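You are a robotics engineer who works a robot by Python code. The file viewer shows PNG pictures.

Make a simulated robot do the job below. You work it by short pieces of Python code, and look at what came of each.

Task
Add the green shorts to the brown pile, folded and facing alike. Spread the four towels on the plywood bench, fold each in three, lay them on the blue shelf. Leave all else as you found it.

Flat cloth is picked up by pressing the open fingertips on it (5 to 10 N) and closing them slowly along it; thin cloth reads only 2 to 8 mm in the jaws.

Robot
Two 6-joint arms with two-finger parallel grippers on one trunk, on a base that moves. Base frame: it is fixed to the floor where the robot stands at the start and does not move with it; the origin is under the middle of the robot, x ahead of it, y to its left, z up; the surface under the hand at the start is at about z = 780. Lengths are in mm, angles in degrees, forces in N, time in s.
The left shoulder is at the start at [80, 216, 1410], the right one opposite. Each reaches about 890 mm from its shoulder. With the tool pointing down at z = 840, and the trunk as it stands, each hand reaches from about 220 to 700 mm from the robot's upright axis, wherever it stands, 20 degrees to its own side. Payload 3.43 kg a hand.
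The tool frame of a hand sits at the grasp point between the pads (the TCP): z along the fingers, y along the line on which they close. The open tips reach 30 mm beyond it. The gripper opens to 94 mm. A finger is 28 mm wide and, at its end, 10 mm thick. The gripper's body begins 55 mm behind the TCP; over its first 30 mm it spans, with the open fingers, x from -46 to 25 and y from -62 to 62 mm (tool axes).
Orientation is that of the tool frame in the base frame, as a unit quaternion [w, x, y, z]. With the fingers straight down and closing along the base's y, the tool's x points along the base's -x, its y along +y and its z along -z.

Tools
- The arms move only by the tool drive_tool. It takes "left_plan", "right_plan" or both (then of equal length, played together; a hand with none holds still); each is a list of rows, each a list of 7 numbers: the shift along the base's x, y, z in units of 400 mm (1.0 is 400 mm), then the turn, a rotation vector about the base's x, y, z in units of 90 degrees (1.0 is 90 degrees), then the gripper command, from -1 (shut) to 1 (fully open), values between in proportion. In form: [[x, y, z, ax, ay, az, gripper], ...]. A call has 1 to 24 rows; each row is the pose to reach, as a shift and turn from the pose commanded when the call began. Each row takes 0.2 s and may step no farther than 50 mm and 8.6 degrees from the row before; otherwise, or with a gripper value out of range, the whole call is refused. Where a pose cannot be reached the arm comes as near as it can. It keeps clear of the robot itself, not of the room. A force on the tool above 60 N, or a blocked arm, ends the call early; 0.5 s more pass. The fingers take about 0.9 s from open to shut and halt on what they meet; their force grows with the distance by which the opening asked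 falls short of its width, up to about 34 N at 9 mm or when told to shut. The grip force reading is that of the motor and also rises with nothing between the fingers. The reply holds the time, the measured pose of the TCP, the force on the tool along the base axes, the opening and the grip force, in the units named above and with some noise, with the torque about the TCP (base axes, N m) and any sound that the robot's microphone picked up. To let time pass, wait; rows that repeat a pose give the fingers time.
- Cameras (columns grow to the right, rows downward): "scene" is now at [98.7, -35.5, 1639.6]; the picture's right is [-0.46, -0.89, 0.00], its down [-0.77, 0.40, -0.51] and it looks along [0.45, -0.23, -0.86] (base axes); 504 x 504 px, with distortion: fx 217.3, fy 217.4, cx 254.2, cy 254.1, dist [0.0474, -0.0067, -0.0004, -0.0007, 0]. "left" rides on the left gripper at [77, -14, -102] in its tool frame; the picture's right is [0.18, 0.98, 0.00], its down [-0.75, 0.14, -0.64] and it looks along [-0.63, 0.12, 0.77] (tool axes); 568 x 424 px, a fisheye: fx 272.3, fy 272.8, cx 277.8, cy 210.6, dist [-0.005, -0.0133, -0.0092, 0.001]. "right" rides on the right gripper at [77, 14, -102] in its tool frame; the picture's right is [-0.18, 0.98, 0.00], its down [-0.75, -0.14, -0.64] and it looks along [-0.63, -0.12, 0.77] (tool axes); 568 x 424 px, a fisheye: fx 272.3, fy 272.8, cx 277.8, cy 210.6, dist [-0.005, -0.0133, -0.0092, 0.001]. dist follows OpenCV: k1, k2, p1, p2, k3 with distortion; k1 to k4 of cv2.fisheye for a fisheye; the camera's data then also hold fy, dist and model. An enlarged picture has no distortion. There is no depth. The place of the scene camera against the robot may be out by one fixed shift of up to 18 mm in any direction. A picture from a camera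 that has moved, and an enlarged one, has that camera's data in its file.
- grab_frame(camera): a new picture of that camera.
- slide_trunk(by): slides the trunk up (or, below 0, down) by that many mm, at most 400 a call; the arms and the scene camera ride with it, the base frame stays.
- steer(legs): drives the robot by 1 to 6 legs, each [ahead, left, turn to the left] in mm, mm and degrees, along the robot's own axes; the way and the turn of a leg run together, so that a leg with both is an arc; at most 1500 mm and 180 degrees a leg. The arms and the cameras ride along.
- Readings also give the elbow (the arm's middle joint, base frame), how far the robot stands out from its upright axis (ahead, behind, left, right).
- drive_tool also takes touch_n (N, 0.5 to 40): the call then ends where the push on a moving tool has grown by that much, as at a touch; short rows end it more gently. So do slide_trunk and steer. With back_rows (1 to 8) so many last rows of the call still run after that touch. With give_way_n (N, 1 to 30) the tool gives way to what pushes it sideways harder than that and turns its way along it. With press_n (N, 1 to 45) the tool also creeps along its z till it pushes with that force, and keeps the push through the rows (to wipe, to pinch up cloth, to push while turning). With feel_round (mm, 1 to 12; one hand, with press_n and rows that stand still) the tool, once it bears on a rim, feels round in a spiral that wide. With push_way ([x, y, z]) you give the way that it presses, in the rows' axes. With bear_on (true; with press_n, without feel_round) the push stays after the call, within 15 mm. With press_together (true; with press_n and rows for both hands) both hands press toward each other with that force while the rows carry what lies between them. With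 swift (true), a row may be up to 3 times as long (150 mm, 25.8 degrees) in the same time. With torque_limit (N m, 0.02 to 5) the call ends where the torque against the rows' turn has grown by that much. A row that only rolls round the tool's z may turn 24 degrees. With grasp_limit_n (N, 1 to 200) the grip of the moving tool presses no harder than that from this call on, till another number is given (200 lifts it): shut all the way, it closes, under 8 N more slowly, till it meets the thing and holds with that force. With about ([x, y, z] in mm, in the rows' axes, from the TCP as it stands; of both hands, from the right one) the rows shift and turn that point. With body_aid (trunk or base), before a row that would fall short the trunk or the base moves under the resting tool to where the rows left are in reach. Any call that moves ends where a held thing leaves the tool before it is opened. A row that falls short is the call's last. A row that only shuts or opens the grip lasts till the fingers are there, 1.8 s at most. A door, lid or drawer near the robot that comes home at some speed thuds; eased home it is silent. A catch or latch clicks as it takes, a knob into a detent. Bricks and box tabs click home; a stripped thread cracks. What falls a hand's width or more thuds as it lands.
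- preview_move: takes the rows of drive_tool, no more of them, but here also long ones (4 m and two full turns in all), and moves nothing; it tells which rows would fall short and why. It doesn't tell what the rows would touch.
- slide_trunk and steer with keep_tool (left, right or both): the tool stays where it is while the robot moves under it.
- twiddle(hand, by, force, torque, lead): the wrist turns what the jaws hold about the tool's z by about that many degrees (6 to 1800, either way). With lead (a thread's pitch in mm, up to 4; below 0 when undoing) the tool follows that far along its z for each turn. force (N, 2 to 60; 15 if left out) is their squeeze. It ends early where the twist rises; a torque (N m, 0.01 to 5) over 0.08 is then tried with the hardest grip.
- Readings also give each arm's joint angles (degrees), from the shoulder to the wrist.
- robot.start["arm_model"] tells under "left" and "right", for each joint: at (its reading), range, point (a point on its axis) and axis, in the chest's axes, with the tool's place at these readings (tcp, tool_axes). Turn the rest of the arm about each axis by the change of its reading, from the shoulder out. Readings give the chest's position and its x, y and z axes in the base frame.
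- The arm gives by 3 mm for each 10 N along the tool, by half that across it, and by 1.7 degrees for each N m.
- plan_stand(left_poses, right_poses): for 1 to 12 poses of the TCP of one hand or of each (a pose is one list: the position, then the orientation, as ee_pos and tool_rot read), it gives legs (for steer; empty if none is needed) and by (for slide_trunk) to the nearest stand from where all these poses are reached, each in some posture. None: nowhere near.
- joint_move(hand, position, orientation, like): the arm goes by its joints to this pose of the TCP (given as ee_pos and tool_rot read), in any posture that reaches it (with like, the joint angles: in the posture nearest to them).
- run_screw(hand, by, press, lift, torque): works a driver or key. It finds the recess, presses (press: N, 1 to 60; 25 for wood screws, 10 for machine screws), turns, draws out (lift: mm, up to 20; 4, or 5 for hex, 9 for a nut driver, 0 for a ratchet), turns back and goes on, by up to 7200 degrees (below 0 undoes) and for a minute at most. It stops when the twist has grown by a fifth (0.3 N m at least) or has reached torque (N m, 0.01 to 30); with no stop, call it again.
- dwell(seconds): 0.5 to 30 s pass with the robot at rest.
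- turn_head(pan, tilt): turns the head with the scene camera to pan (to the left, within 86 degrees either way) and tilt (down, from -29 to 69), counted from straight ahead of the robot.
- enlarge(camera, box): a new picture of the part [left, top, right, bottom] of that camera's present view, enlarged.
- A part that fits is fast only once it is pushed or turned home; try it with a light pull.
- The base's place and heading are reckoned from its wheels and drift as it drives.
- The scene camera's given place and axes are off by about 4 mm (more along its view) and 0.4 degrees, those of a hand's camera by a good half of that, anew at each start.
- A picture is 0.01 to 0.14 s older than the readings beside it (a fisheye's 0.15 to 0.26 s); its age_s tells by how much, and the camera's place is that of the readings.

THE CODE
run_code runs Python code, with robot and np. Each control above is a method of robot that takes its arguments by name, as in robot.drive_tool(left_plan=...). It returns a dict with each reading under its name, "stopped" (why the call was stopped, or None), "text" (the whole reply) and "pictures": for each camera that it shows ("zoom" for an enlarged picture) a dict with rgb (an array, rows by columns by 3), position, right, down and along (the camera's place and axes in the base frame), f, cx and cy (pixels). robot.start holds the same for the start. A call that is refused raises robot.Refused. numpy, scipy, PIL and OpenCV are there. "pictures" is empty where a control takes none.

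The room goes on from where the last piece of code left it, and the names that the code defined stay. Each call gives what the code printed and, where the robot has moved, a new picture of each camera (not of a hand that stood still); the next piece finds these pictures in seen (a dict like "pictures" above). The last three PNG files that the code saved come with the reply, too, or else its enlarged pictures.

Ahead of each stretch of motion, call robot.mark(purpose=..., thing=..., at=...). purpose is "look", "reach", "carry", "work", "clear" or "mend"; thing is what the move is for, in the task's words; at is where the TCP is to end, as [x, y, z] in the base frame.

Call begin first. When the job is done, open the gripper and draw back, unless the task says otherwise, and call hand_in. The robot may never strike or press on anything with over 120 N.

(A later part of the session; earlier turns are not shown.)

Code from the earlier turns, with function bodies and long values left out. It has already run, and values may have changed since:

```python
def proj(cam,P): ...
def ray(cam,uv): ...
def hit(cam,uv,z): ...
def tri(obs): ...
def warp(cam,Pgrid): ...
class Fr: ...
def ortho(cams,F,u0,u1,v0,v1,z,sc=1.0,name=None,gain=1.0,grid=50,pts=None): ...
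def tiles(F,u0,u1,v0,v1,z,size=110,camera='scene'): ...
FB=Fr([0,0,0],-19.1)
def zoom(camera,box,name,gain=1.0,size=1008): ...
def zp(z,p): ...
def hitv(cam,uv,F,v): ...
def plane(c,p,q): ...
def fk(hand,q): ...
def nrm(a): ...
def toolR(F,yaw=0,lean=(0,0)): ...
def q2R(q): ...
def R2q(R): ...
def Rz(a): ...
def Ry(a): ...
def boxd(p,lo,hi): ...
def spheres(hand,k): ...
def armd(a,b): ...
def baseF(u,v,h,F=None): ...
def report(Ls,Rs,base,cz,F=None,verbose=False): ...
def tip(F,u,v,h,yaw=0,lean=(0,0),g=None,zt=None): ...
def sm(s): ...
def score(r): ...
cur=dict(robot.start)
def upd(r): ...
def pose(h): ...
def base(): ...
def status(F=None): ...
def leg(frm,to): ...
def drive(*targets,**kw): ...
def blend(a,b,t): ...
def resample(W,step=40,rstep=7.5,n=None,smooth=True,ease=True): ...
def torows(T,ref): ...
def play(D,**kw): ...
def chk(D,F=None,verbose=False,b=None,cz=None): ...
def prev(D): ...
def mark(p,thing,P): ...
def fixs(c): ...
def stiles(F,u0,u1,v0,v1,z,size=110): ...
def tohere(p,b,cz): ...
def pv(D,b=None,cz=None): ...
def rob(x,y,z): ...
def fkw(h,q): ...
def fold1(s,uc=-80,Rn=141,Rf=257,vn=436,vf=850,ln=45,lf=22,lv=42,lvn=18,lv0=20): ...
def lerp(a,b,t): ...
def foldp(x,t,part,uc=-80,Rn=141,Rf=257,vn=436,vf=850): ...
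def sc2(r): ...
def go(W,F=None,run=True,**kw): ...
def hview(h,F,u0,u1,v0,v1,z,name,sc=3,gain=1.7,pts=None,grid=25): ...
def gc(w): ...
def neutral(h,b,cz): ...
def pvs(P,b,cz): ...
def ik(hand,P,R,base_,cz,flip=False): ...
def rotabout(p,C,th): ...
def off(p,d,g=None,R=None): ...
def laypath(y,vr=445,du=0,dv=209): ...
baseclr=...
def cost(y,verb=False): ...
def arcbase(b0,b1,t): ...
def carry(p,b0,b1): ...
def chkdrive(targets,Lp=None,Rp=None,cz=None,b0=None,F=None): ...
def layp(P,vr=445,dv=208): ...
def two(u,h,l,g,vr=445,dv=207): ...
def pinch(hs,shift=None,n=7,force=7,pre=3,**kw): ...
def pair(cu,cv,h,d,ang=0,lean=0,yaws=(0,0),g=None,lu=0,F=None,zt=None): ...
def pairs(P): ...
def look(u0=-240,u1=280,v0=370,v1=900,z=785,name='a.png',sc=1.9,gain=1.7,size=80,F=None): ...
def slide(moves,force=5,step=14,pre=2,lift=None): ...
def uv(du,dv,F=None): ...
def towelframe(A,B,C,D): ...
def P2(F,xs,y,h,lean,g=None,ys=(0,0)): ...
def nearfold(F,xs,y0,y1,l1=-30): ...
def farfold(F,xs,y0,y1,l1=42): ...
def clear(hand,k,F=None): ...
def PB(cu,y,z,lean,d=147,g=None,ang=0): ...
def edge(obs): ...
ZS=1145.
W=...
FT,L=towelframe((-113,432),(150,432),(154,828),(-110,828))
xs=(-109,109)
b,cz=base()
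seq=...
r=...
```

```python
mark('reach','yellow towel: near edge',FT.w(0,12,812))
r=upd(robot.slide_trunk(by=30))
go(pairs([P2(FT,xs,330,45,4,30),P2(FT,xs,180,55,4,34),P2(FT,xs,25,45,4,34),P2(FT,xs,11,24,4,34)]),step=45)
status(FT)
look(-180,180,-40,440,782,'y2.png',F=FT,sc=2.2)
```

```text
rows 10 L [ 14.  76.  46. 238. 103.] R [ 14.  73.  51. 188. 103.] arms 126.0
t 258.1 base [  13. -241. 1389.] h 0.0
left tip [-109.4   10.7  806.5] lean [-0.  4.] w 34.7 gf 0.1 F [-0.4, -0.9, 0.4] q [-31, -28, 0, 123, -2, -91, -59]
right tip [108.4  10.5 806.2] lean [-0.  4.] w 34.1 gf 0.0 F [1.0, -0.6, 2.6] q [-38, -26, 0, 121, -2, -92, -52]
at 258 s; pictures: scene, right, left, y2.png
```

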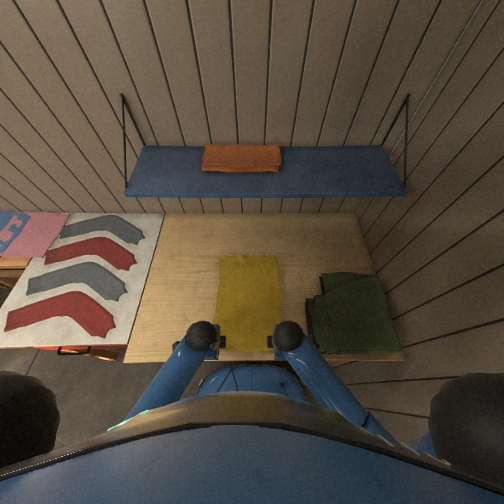

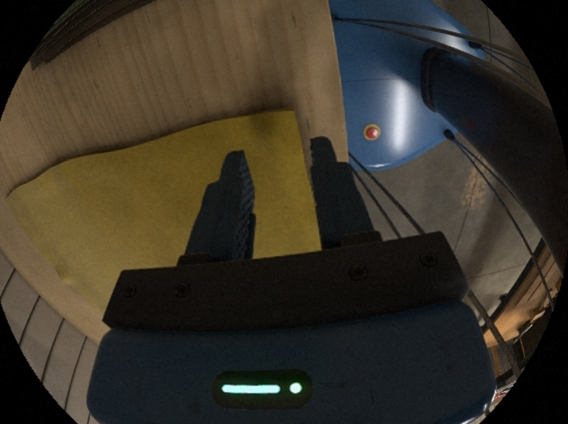

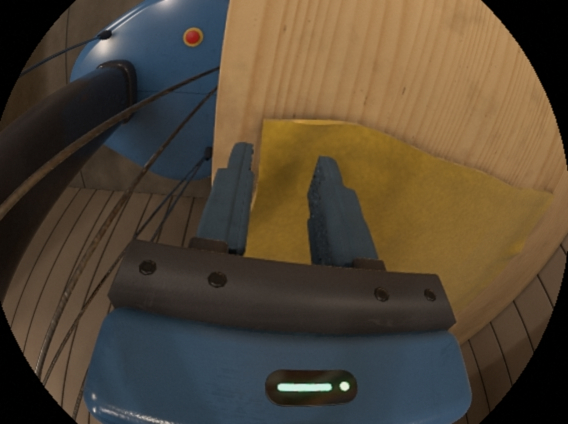

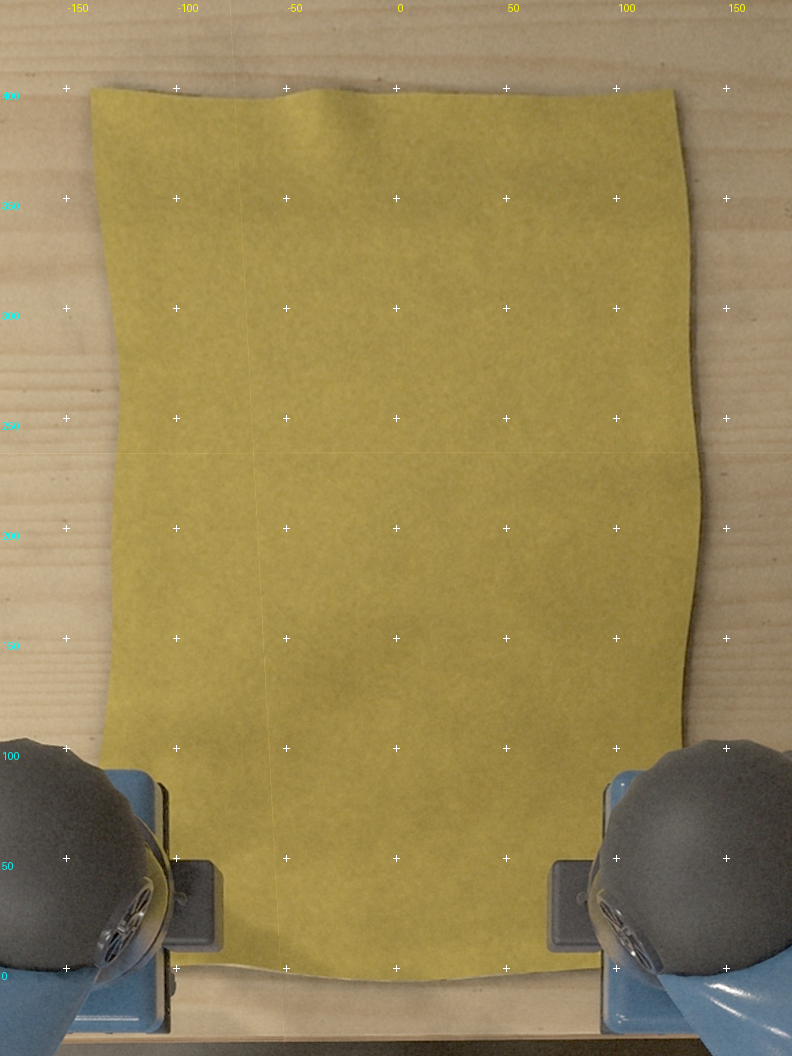

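```python
go(pairs([P2(FT,xs,11,5,4,34)]),step=18)
r=pinch(['left','right'],{'left':14*FT.v,'right':14*FT.v},n=6)
status(FT)
if min(cur['left_width'],cur['right_width'])>1.0:
    mark('work','yellow towel: fold the near third over',FT.w(0,224,830))
    go(pairs(nearfold(FT,xs,25,224)),step=36)
    status(FT)
look(-180,180,-40,440,785,'y3.png',F=FT,sc=2.2)
```

```text
rows 3 L [ 25. 273. 369. 581.  84.] R [ 19. 267. 371. 188.  84.] arms 126.0
t 261.4 base [  13. -243. 1389.] h 0.0
left tip [-109.1   24.3  783.1] lean [0. 4.] w 6.2 gf 6.1 F [-4.1, -0.1, 6.1] q [-29, -26, 0, 117, -2, -88, -62]
right tip [108.9  24.6 783.1] lean [0. 4.] w 4.5 gf 33.7 F [-2.5, -1.5, 8.4] q [-35, -23, 0, 116, -2, -89, -55]
rows 11 L [  1.  44.  79. 269.  68.] R [  1.  40.  80. 200.  68.] arms 126.0
t 264.1 base [  13. -242. 1389.] h 0.0
left tip [-109.5  224.8  801.2] lean [ -0. -30.] w 6.1 gf 4.4 F [-2.2, -1.0, 1.3] q [-11, 28, 0, 53, 5, -111, -79]
right tip [108.8 225.1 802.6] lean [  0. -30.] w 4.5 gf 34.1 F [-0.4, -0.9, 0.5] q [-13, 29, 0, 52, 7, -110, -76]
at 264 s; pictures: scene, right, left, y3.png
```

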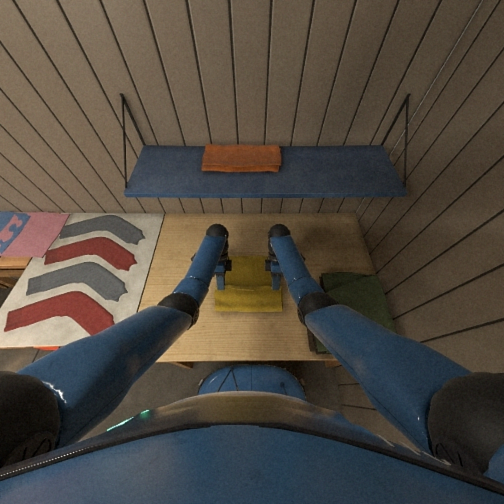

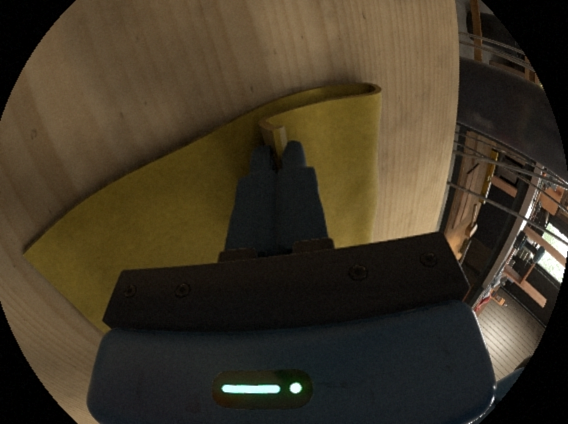

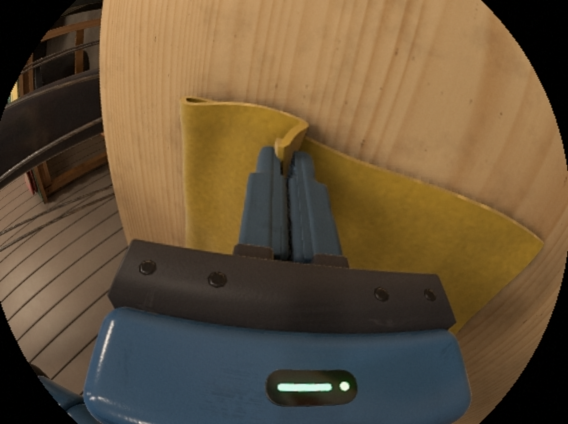

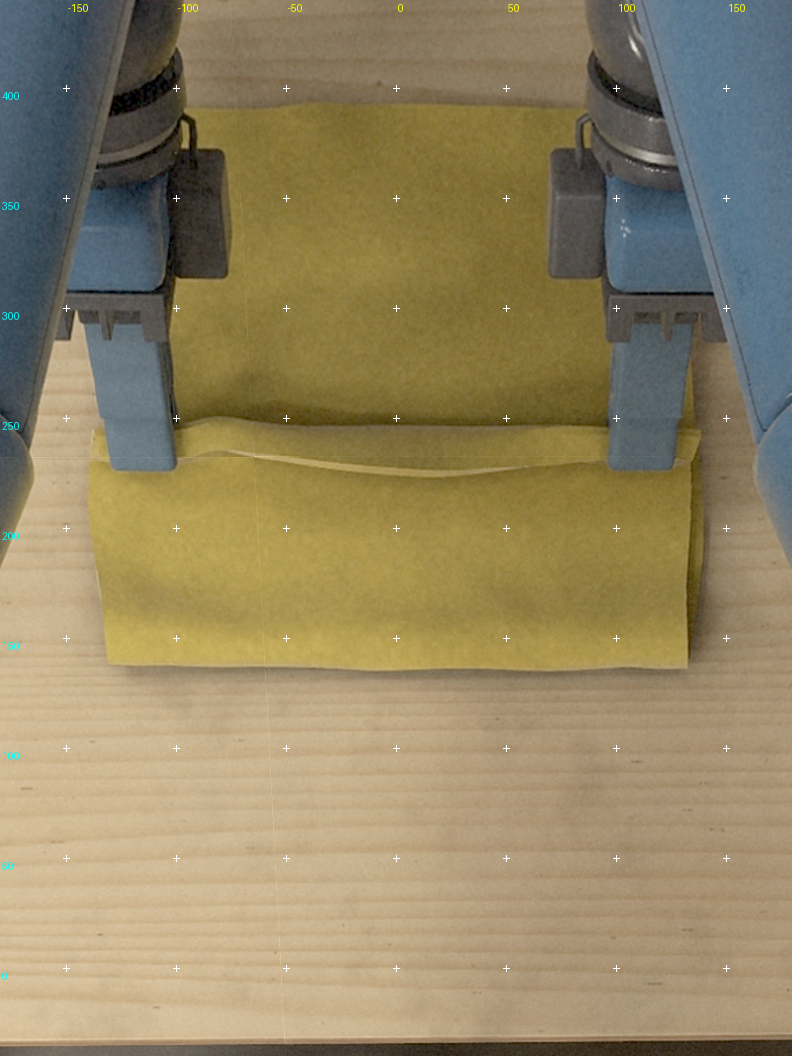

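```python
y=224
mark('work','yellow towel: smooth the folded edge down',FT.w(0,y+62,820))
play(resample(pairs([P2(FT,xs,y,21,-30,30)]),n=3,ease=False))
go(pairs([P2(FT,xs,y+7,12,-14,30),P2(FT,xs,y+22,9,-3,30),P2(FT,xs,y+62,8,0,30),P2(FT,xs,y+85,30,2,34),P2(FT,(-114,103),372,50,3,34)]),step=24)
status(FT)
look(-180,180,60,440,785,'y4.png',F=FT,sc=2.4)
hview('left',FT,-180,0,200,440,783,'hl.png');hview('right',FT,0,180,200,440,783,'hr.png')
```

```text
rows 10 L [  4.  56.  23. 217.  70.] R [  5.  51.  24. 219.  69.] arms 125.0
t 267.9 base [  13. -242. 1389.] h 0.0
left tip [-113.9  371.9  832.3] lean [0. 3.] w 33.8 gf 0.0 F [-0.8, -0.8, -0.4] q [-10, 30, 0, 63, 0, -89, -80]
right tip [103.  371.6 832.8] lean [-0.  3.] w 33.4 gf 0.0 F [-0.6, -2.5, 1.3] q [-14, 31, 0, 60, -1, -88, -76]
at 268 s; pictures: scene, right, left, y4.png, hl.png, hr.png
```

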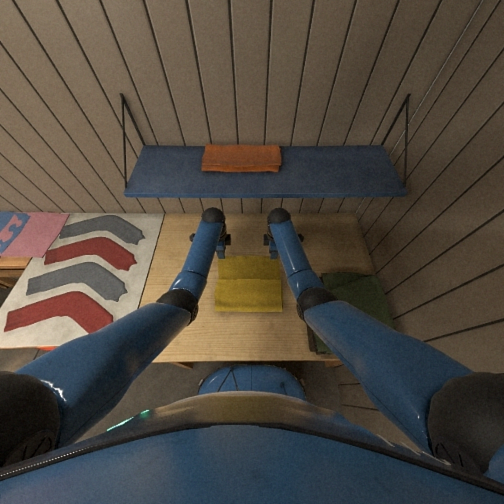

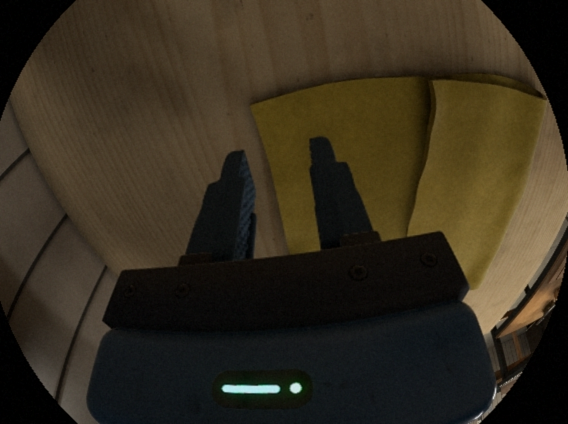

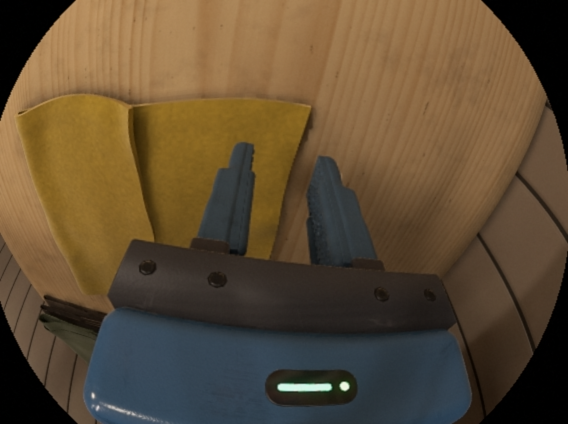

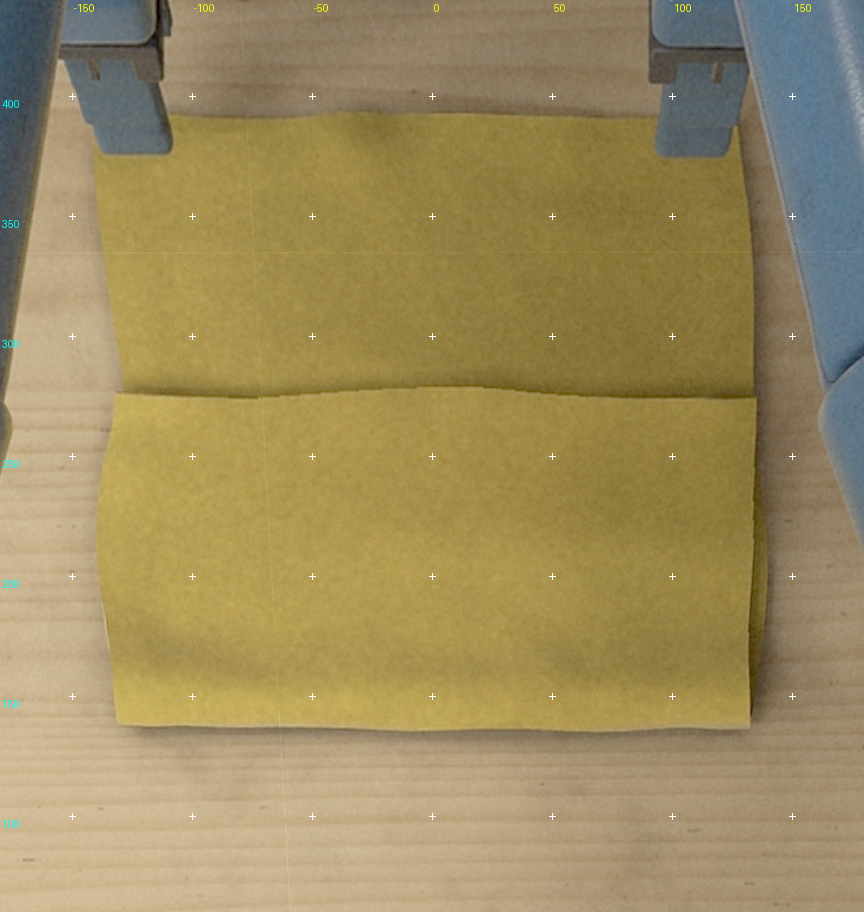

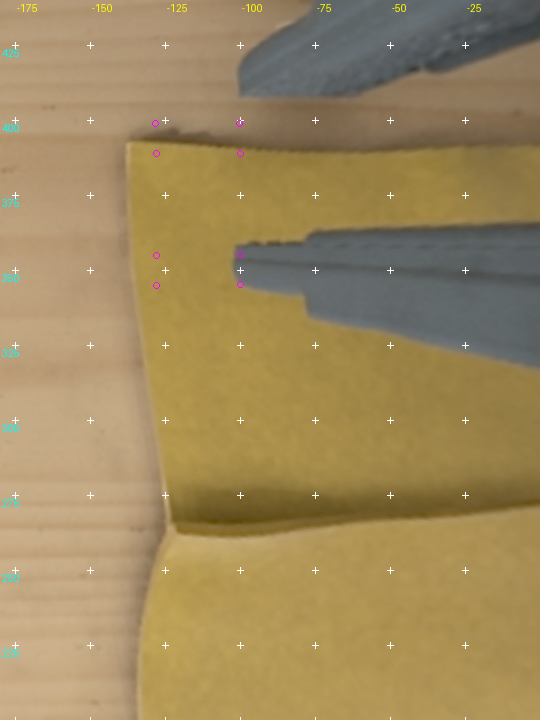

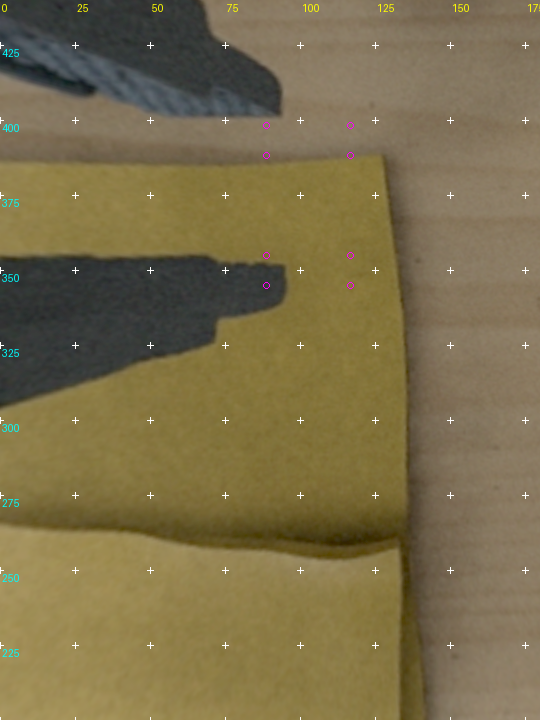

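```python
xf=(-115,103)
mark('reach','yellow towel: far edge',FT.w(0,378,812))
r=upd(robot.slide_trunk(by=-30))
go(pairs([P2(FT,xf,378,12,-2,34,ys=(1.5,-1.5)),P2(FT,xf,378,5,-3,34,ys=(1.5,-1.5))]),step=14)
r=pinch(['left','right'],{'left':-14*FT.v,'right':-14*FT.v},n=6)
status(FT)
if min(cur['left_width'],cur['right_width'])>1.0:
    mark('work','yellow towel: fold the far third over',FT.w(0,178,830))
    go(pairs(farfold(FT,(-110,108),364,178)),step=36)
    status(FT)
look(-180,180,60,440,790,'y5.png',F=FT,sc=2.4)
```

```text
rows 3 L [ 26.  29.  47. 195.  84.] R [ 27.  25.  48. 200.  84.] arms 125.0
t 272.5 base [  13. -243. 1360.] h 0.0
left tip [-114.6  367.1  783.1] lean [ 0. -2.] w 3.4 gf 33.3 F [1.0, -1.5, 8.8] q [-9, 34, 0, 51, 0, -88, -81]
right tip [102.4 363.9 783.2] lean [-0. -3.] w 4.6 gf 34.6 F [2.1, -0.4, 6.1] q [-13, 35, 0, 49, 1, -87, -77]
rows 10 L [ 18.  57.  43. 218.  50.] R [ 18.  52.  44. 209.  50.] arms 126.0
OFF left 5
t 275.0 base [  13. -242. 1360.] h 0.0
left tip [-110.6  175.7  800.6] lean [-0. 41.] w 2.7 gf 31.2 F [2.4, -1.8, -1.1] q [-27, -24, 0, 114, -22, -54, -56]
right tip [108.  176.2 801.8] lean [ 0. 42.] w 4.5 gf 34.1 F [0.3, -1.4, 0.1] q [-34, -22, 0, 113, -26, -58, -48]
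at 275 s; pictures: scene, right, left, y5.png
```

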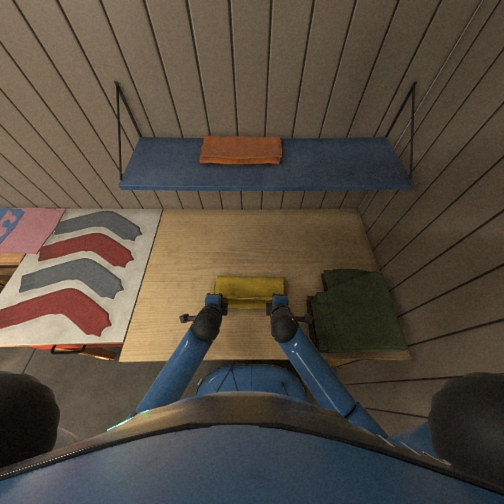

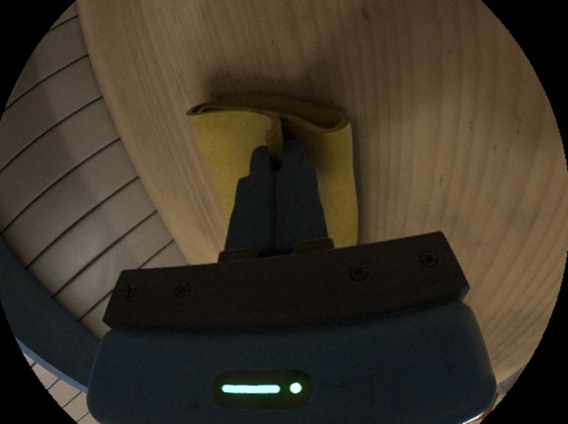

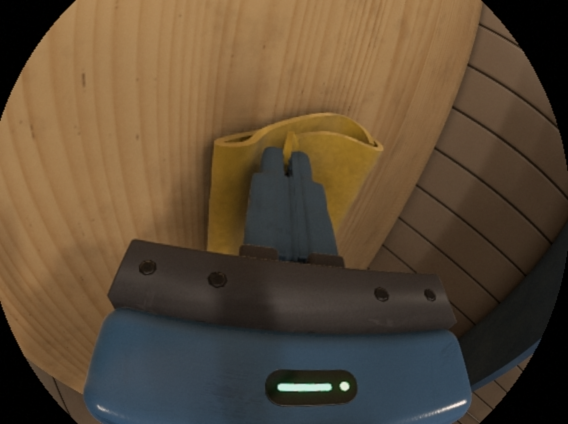

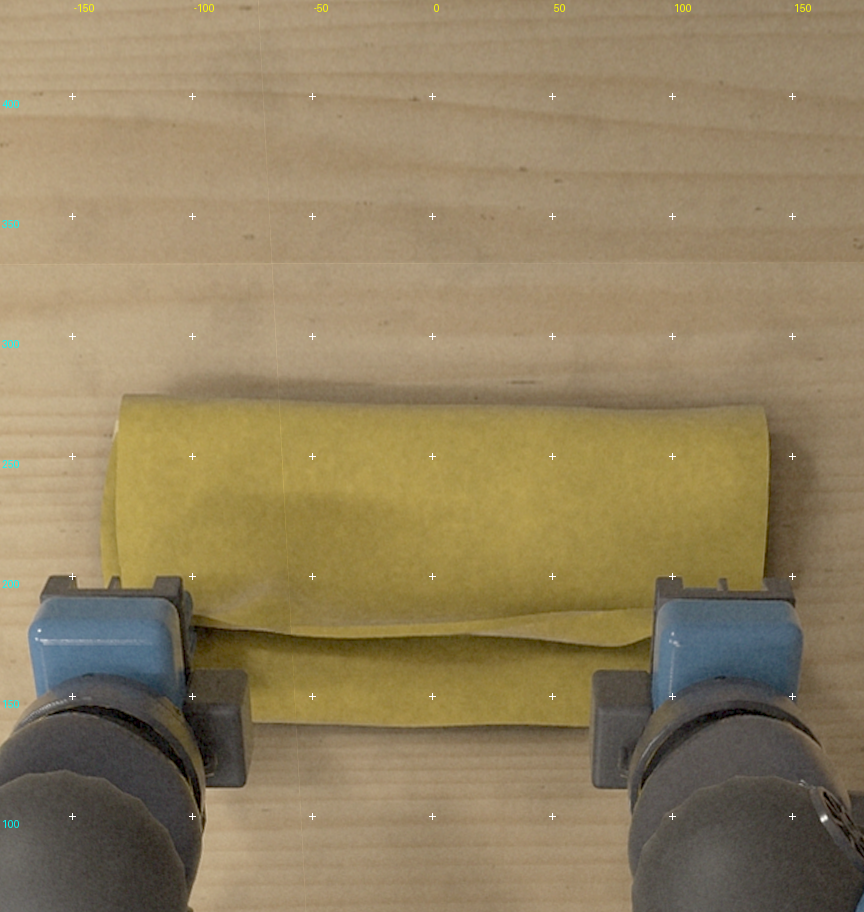

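```python
y=177;xc=(-110,108)
mark('work','yellow towel: smooth the folded edge down',FT.w(0,y-60,830))
play(resample(pairs([P2(FT,xc,y,26,40,28)]),n=3,ease=False))
go(pairs([P2(FT,xc,y-8,21,24,28),P2(FT,xc,y-22,17,7,28),P2(FT,xc,y-62,16,0,28),P2(FT,(-95,95),y-66,44,4,44),P2(FT,(-74,74),152,46,8,58)]),step=24)
status(FT)
look(-180,180,60,340,790,'y6.png',F=FT,sc=2.4)
hview('left',FT,-180,20,80,320,788,'hl.png');hview('right',FT,-20,180,80,320,788,'hr.png')
```

```text
rows 10 L [ 11. 243. 241. 450.  60.] R [ 11. 236. 242. 217.  60.] arms 56.0
t 278.5 base [  13. -242. 1360.] h 0.0
left tip [-73.7 151.7 828.7] lean [0. 8.] w 57.9 gf 0.1 F [-1.2, 1.2, -1.3] q [-25, -6, 0, 115, -3, -101, -66]
right tip [ 74.9 152.2 828.6] lean [-0.  8.] w 58.6 gf 0.0 F [-1.1, -0.4, 0.2] q [-28, -5, 0, 113, -4, -101, -62]
at 278 s; pictures: scene, right, left, y6.png, hl.png, hr.png
```

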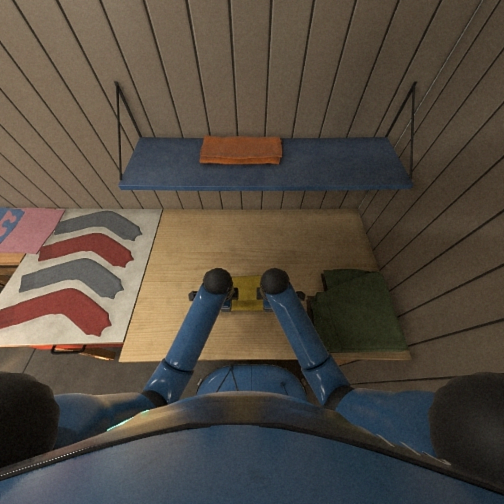

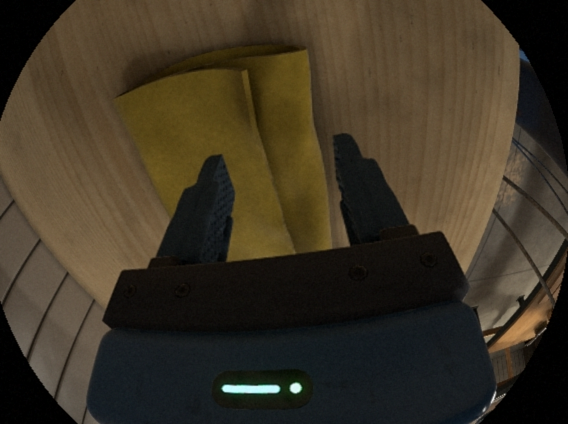

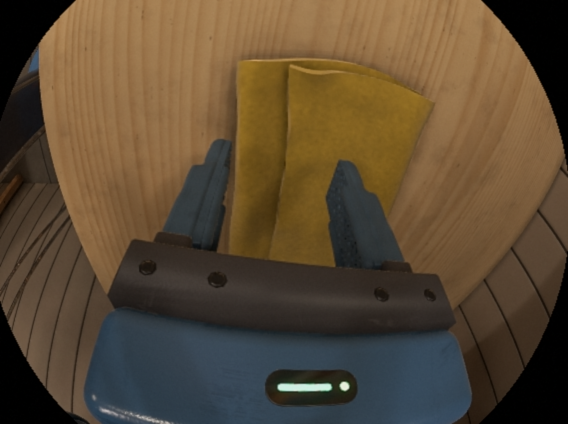

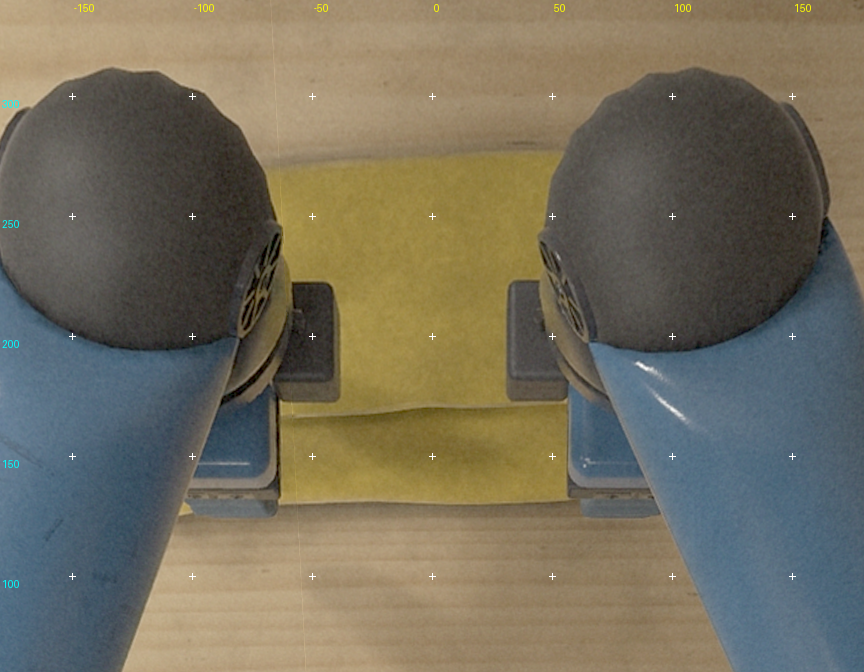

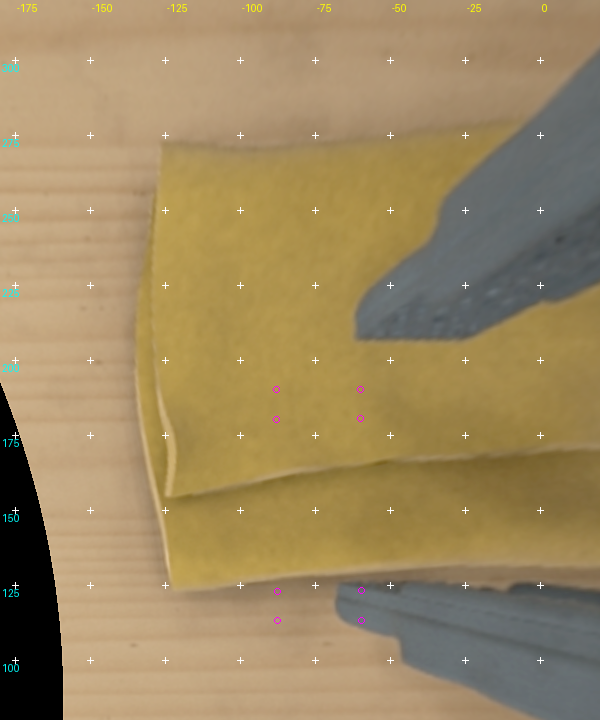

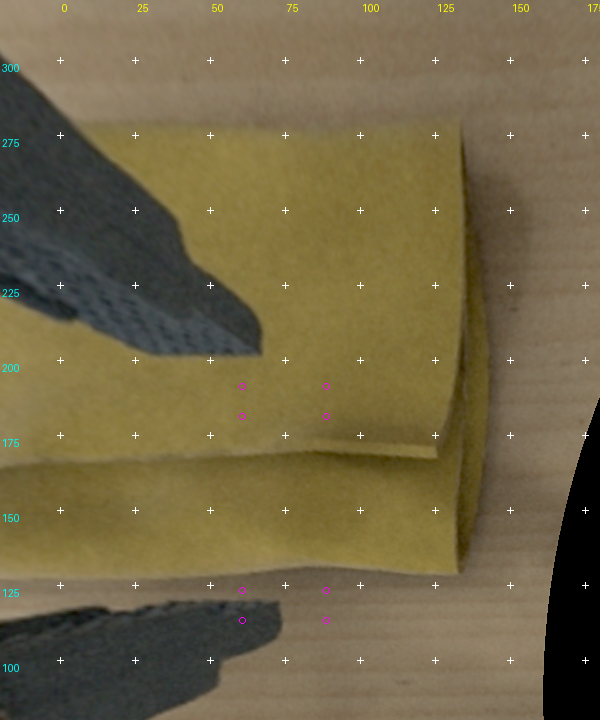

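```python
def shelfpath(cu,dv=0,u0=None):
    u0=cu if u0 is None else u0
    return [PB(u0*.8+cu*.2,640,1080,25),PB(u0*.3+cu*.7,740,1270,42),PB(cu,880+min(dv,0)*.5,1285,48),PB(cu,1000+dv,ZS+135,55),PB(cu,1054+dv,ZS+122,56),PB(cu,1055+dv,ZS+100,55),PB(cu,1035+dv,ZS+80,52),PB(cu,1000+dv,ZS+52,46),PB(cu,972+dv,ZS+28,42),PB(cu,970+dv,ZS+20,42)]
for (bu,bv,bh),cu in (((215,200,0),378),((200,200,-6),378),((180,200,-10),378),((215,190,0),365)):
    bb=baseF(bu,bv,bh);S=shelfpath(cu,0,bu)
    print((bu,bv,bh),cu,'base',round(baseclr(bb)),report([s[0] for s in S],[s[1] for s in S],bb,1500))
    print('   ',pvs(pairs(S),bb,1500))
```

```text
(215, 200, 0) 378 base 15 [  4.  15.  53.  26. 312.  -0.  89.  46.   9. 317.  55.]
    ok
(200, 200, -6) 378 base 35 [  2.  32.  53.  26. 309.   2.  66.  46.   9. 318.  55.]
    ok
(180, 200, -10) 378 base 53 [  1.  38.  53.  26. 309.   3.  49.  46.   9. 320.  55.]
    ok
(215, 190, 0) 365 base 24 [  4.  12.  53.  26. 313.   1.  79.  53.  22. 317.  55.]
    ok
at 278 s; pictures: scene
```

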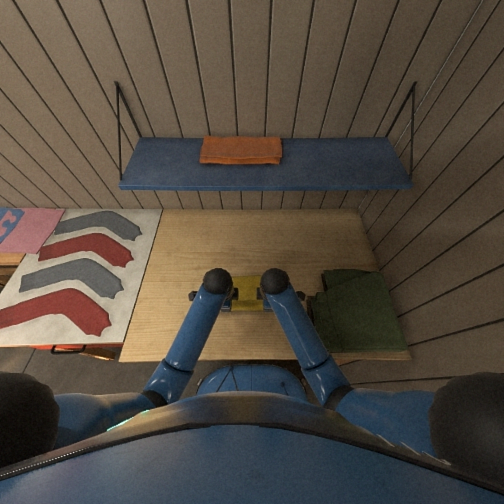

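```python
mark('reach','yellow towel: folded edge',FT.w(0,156,820))
go(pairs([P2(FT,(-74,74),156,24,8,64,ys=(-1,1)),P2(FT,(-74,74),156,9,8,64,ys=(-1,1))]),step=20)
r=pinch(['left','right'],{'left':25*FT.v,'right':25*FT.v},n=8)
status(FT)
if min(cur['left_width'],cur['right_width'])>3:
    mark('carry','yellow towel',FB.w(365,970,ZS+45))
    r=upd(robot.slide_trunk(by=1500-base()[1]))
    status()
    chkdrive([baseF(195,200,-6)])
    z=zoom('scene',(190,250,310,350),'z.png',gain=1.6)
```

```text
rows 3 L [ 15. 225. 244. 447.  84.] R [ 15. 216. 245. 260.  84.] arms 56.0
t 282.6 base [  14. -244. 1360.] h 0.0
left tip [-72.9 180.  790.6] lean [1. 8.] w 10.9 gf 31.6 F [-4.2, -3.1, 6.6] q [-22, -3, 0, 105, -3, -94, -68]
right tip [ 72.9 182.  788.1] lean [-0.  8.] w 10.2 gf 33.4 F [-2.5, 0.2, 7.8] q [-26, -1, 0, 102, -3, -94, -64]
t 284.9 base [  30.  190. 1500.] h -0.5
left tip [-53.7 613.6 926.7] lean [0. 8.] w 10.7 gf 31.1 F [-0.4, -1.3, -1.0] q [-22, -3, 0, 104, -3, -93, -68]
right tip [ 93.5 614.6 924.4] lean [-0.  8.] w 9.8 gf 32.7 F [0.6, -0.8, 0.4] q [-26, -1, 0, 102, -3, -93, -64]
drive: L [158. 360. 219.] R [169.  88. 217.] base 38
at 285 s; pictures: scene, right, left, z.png
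```

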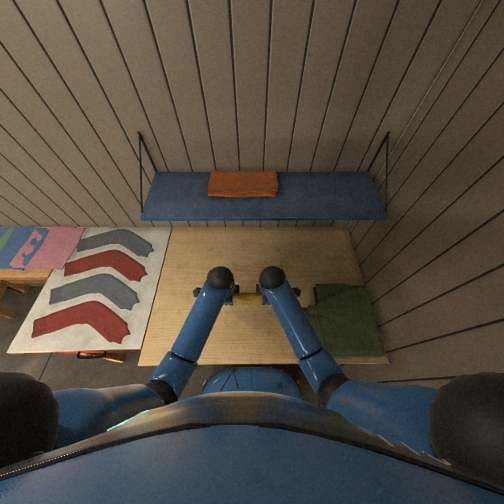

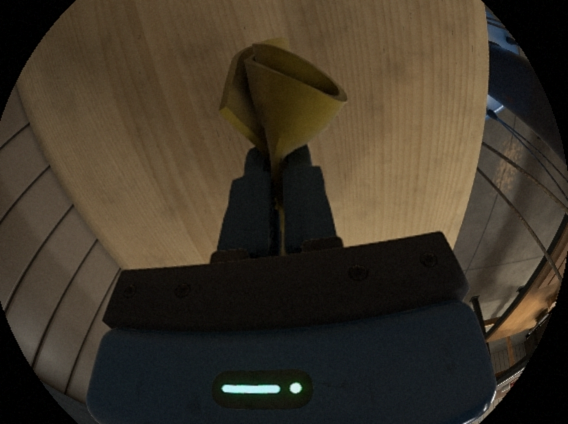

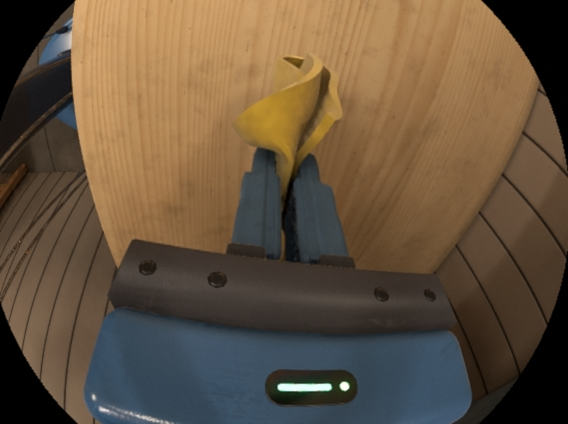

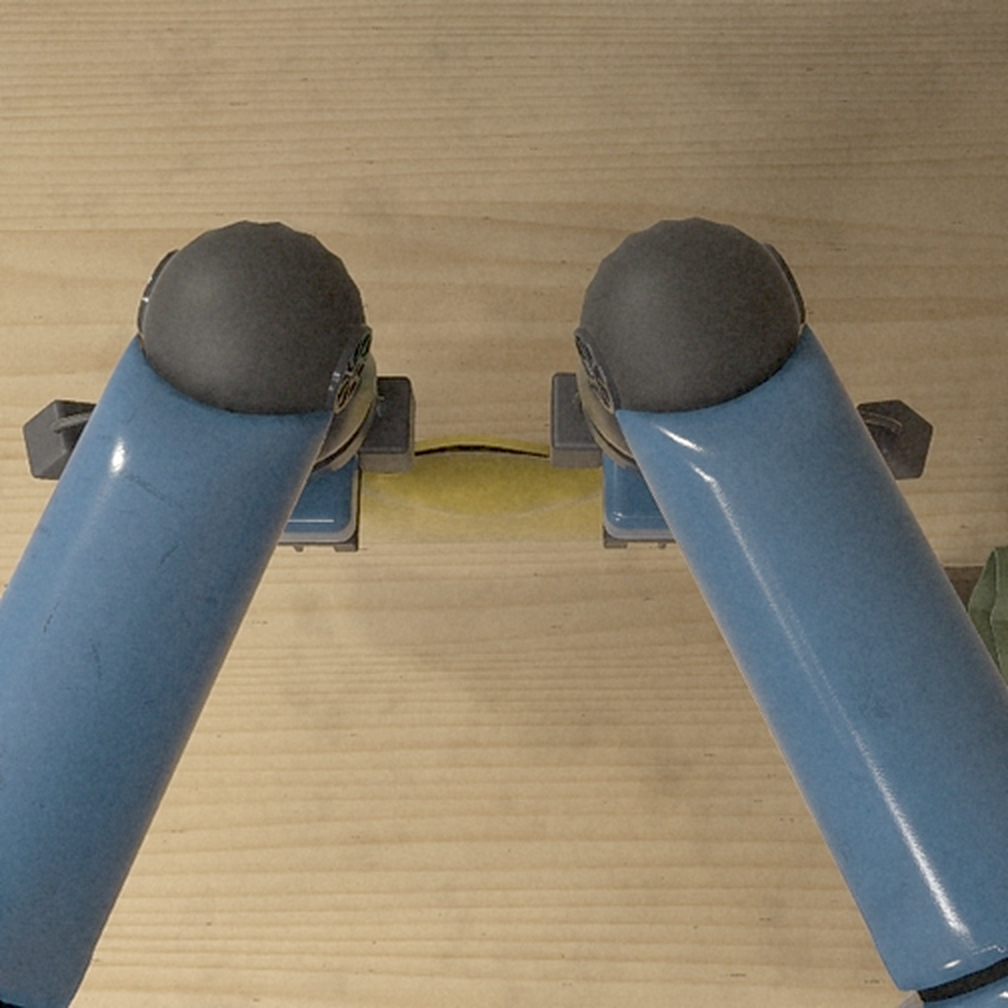

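```python
go(pairs([PB(20,640,1080,25),PB(20,700,1230,40)]),step=42)
chkdrive([baseF(195,200,-6)])
r=drive(baseF(195,200,-6));print(r['stopped']);status()
cu=365
go(pairs([PB(320,780,1285,45),PB(cu,880,1285,48),PB(cu,1000,ZS+135,55)]),step=42)
status()
look(100,560,800,1100,ZS+5,'s.png',size=110)
```

```text
rows 9 L [  3. 222. 172. 379. 236.] R [  4. 211. 171. 260. 234.] arms 55.0
drive: L [227. 358. 319.] R [235.  88. 322.] base 38
None
t 290.9 base [ 194.  199. 1500.] h -5.8
left tip [ 157.4  714.  1230.4] lean [ 4. 40.] w 10.6 gf 30.3 F [0.0, -2.5, -1.9] q [-25, 13, 0, 137, -18, -112, -77]
right tip [ 304.4  700.7 1230.6] lean [ 4. 40.] w 9.4 gf 30.7 F [0.4, 1.2, 1.6] q [-29, 14, 0, 135, -19, -112, -75]
rows 10 L [  3.  86. 144.  81. 324.] R [  4. 126.  76.  22. 325.] arms 55.0
t 293.7 base [ 191.  198. 1500.] h -5.8
left tip [ 289.1  998.7 1280.6] lean [ 0. 55.] w 10.4 gf 29.6 F [1.9, -3.0, -3.2] q [-25, 49, 0, 71, -26, -71, -62]
right tip [ 436.1  999.3 1280.9] lean [-0. 55.] w 9.3 gf 30.6 F [-0.5, 1.2, -0.4] q [-3, 42, 0, 84, 2, -71, -92]
at 294 s; pictures: scene, right, left, s.png
```

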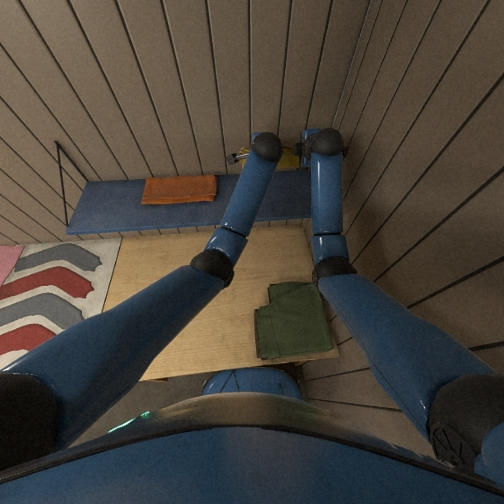

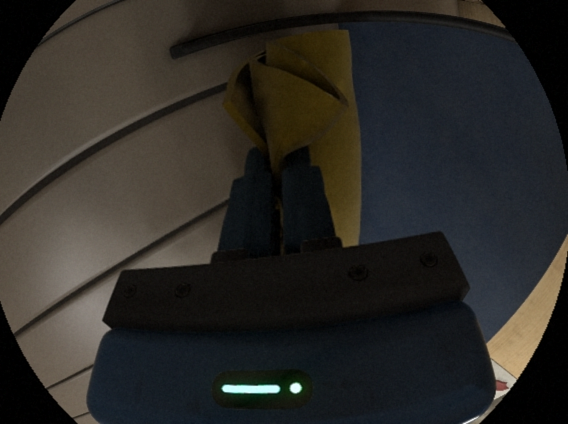

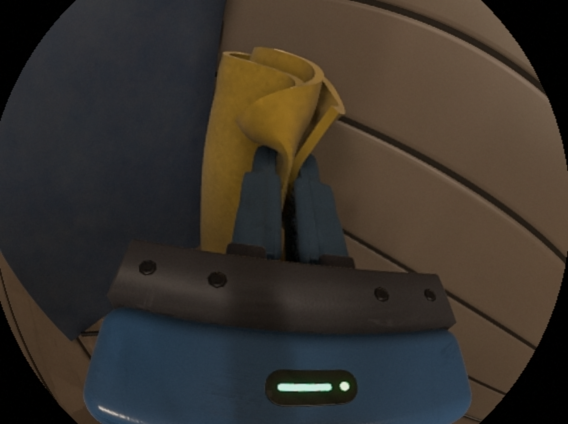

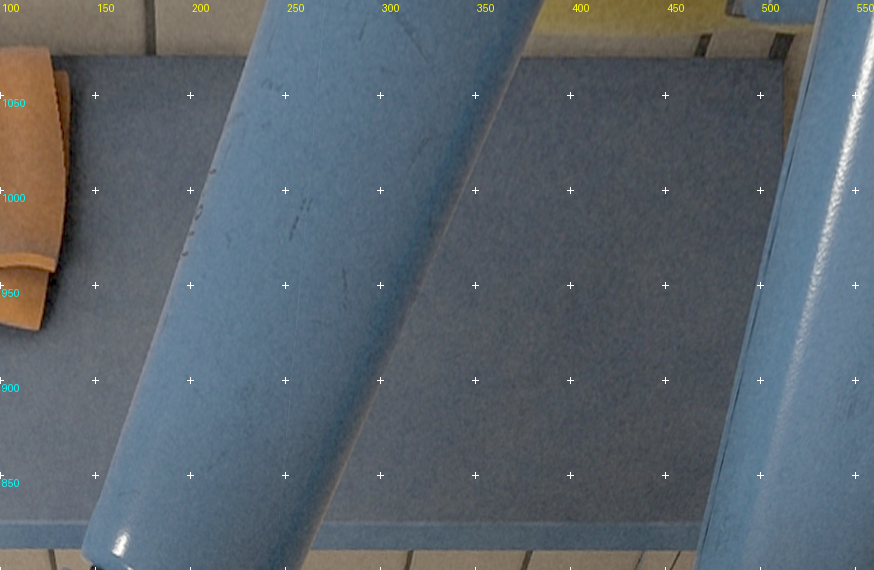

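```python
cu=359
go(pairs([PB(cu,1051,ZS+122,56),PB(cu,1053,ZS+100,55),PB(cu,1034,ZS+80,52),PB(cu,1000,ZS+52,46),PB(cu,974,ZS+28,42),PB(cu,972,ZS+21,42)]),step=24)
status()
hview('left',FB,180,400,880,1110,ZS+8,'hl.png');hview('right',FB,330,560,880,1110,ZS+8,'hr.png')
```

```text
rows 9 L [ 31.  39.  54.  31. 410.] R [ 42.  70.  54.  26. 405.] arms 55.0
t 296.7 base [ 191.  199. 1500.] h -5.8
left tip [ 285.5  973.2 1164.8] lean [-1. 42.] w 10.2 gf 29.5 F [1.0, -2.7, -2.4] q [-25, 46, 0, 63, -21, -72, -59]
right tip [ 432.7  973.2 1165.1] lean [-0. 42.] w 9.1 gf 29.5 F [0.2, -0.8, -0.8] q [-4, 39, 0, 76, 1, -73, -92]
at 297 s; pictures: scene, right, left, hl.png, hr.png
```

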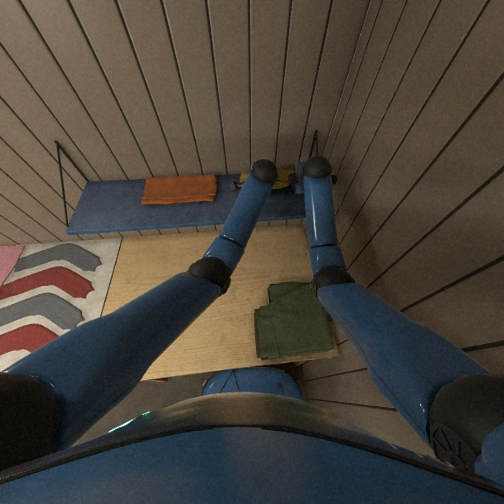

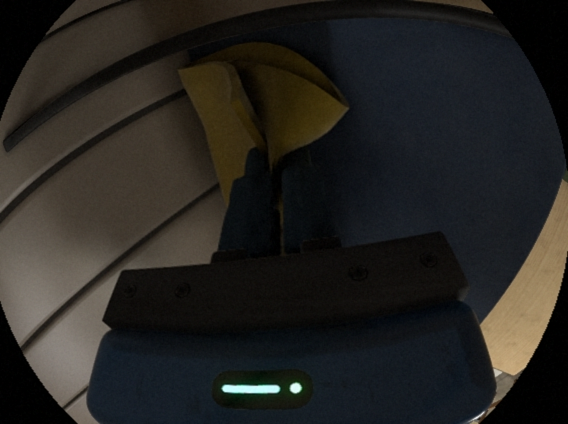

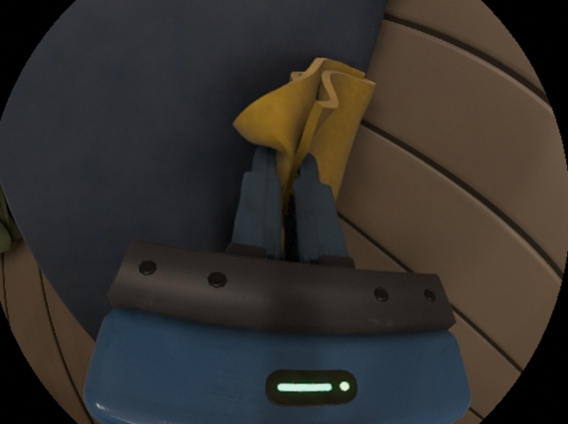

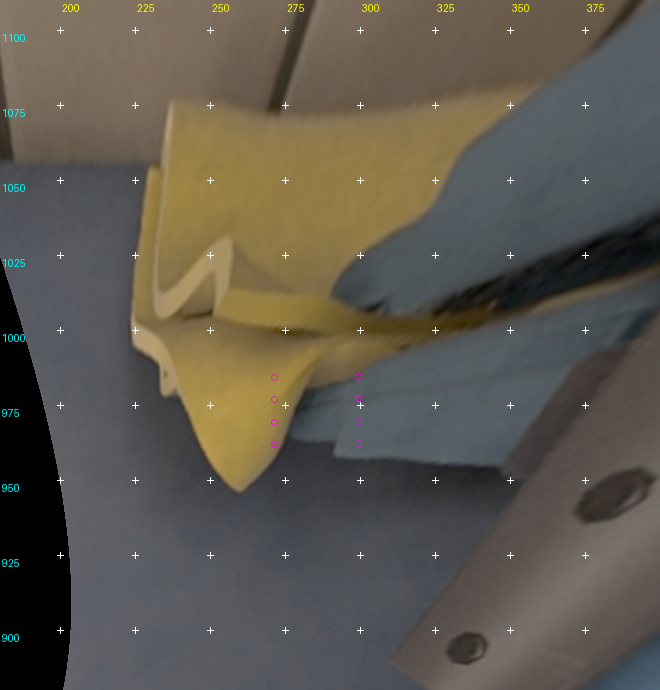

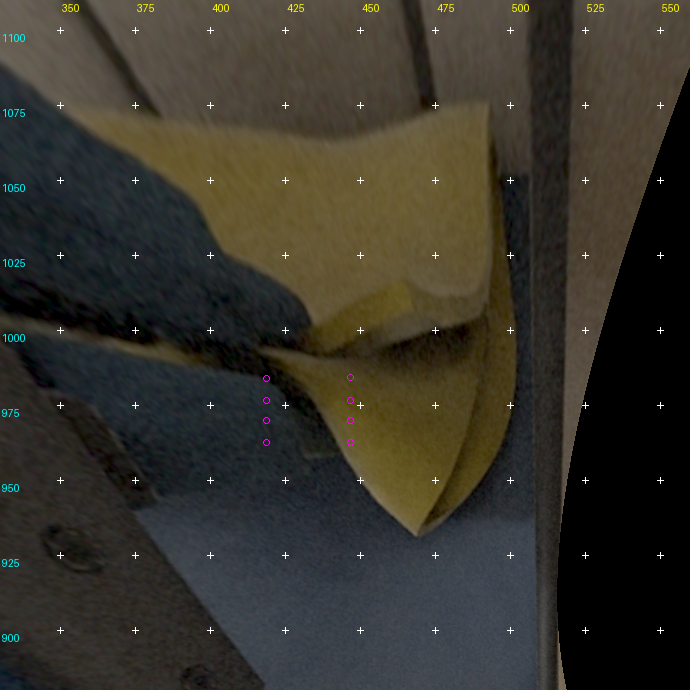

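```python
zl=zoom('left',(200,30,420,210),'zl.png',gain=1.5);zr=zoom('right',(150,20,380,210),'zr.png',gain=2.3)
zs=zoom('scene',(220,140,340,230),'zs.png',gain=1.8)
```

```text
at 297 s; pictures: zl.png, zr.png, zs.png
```

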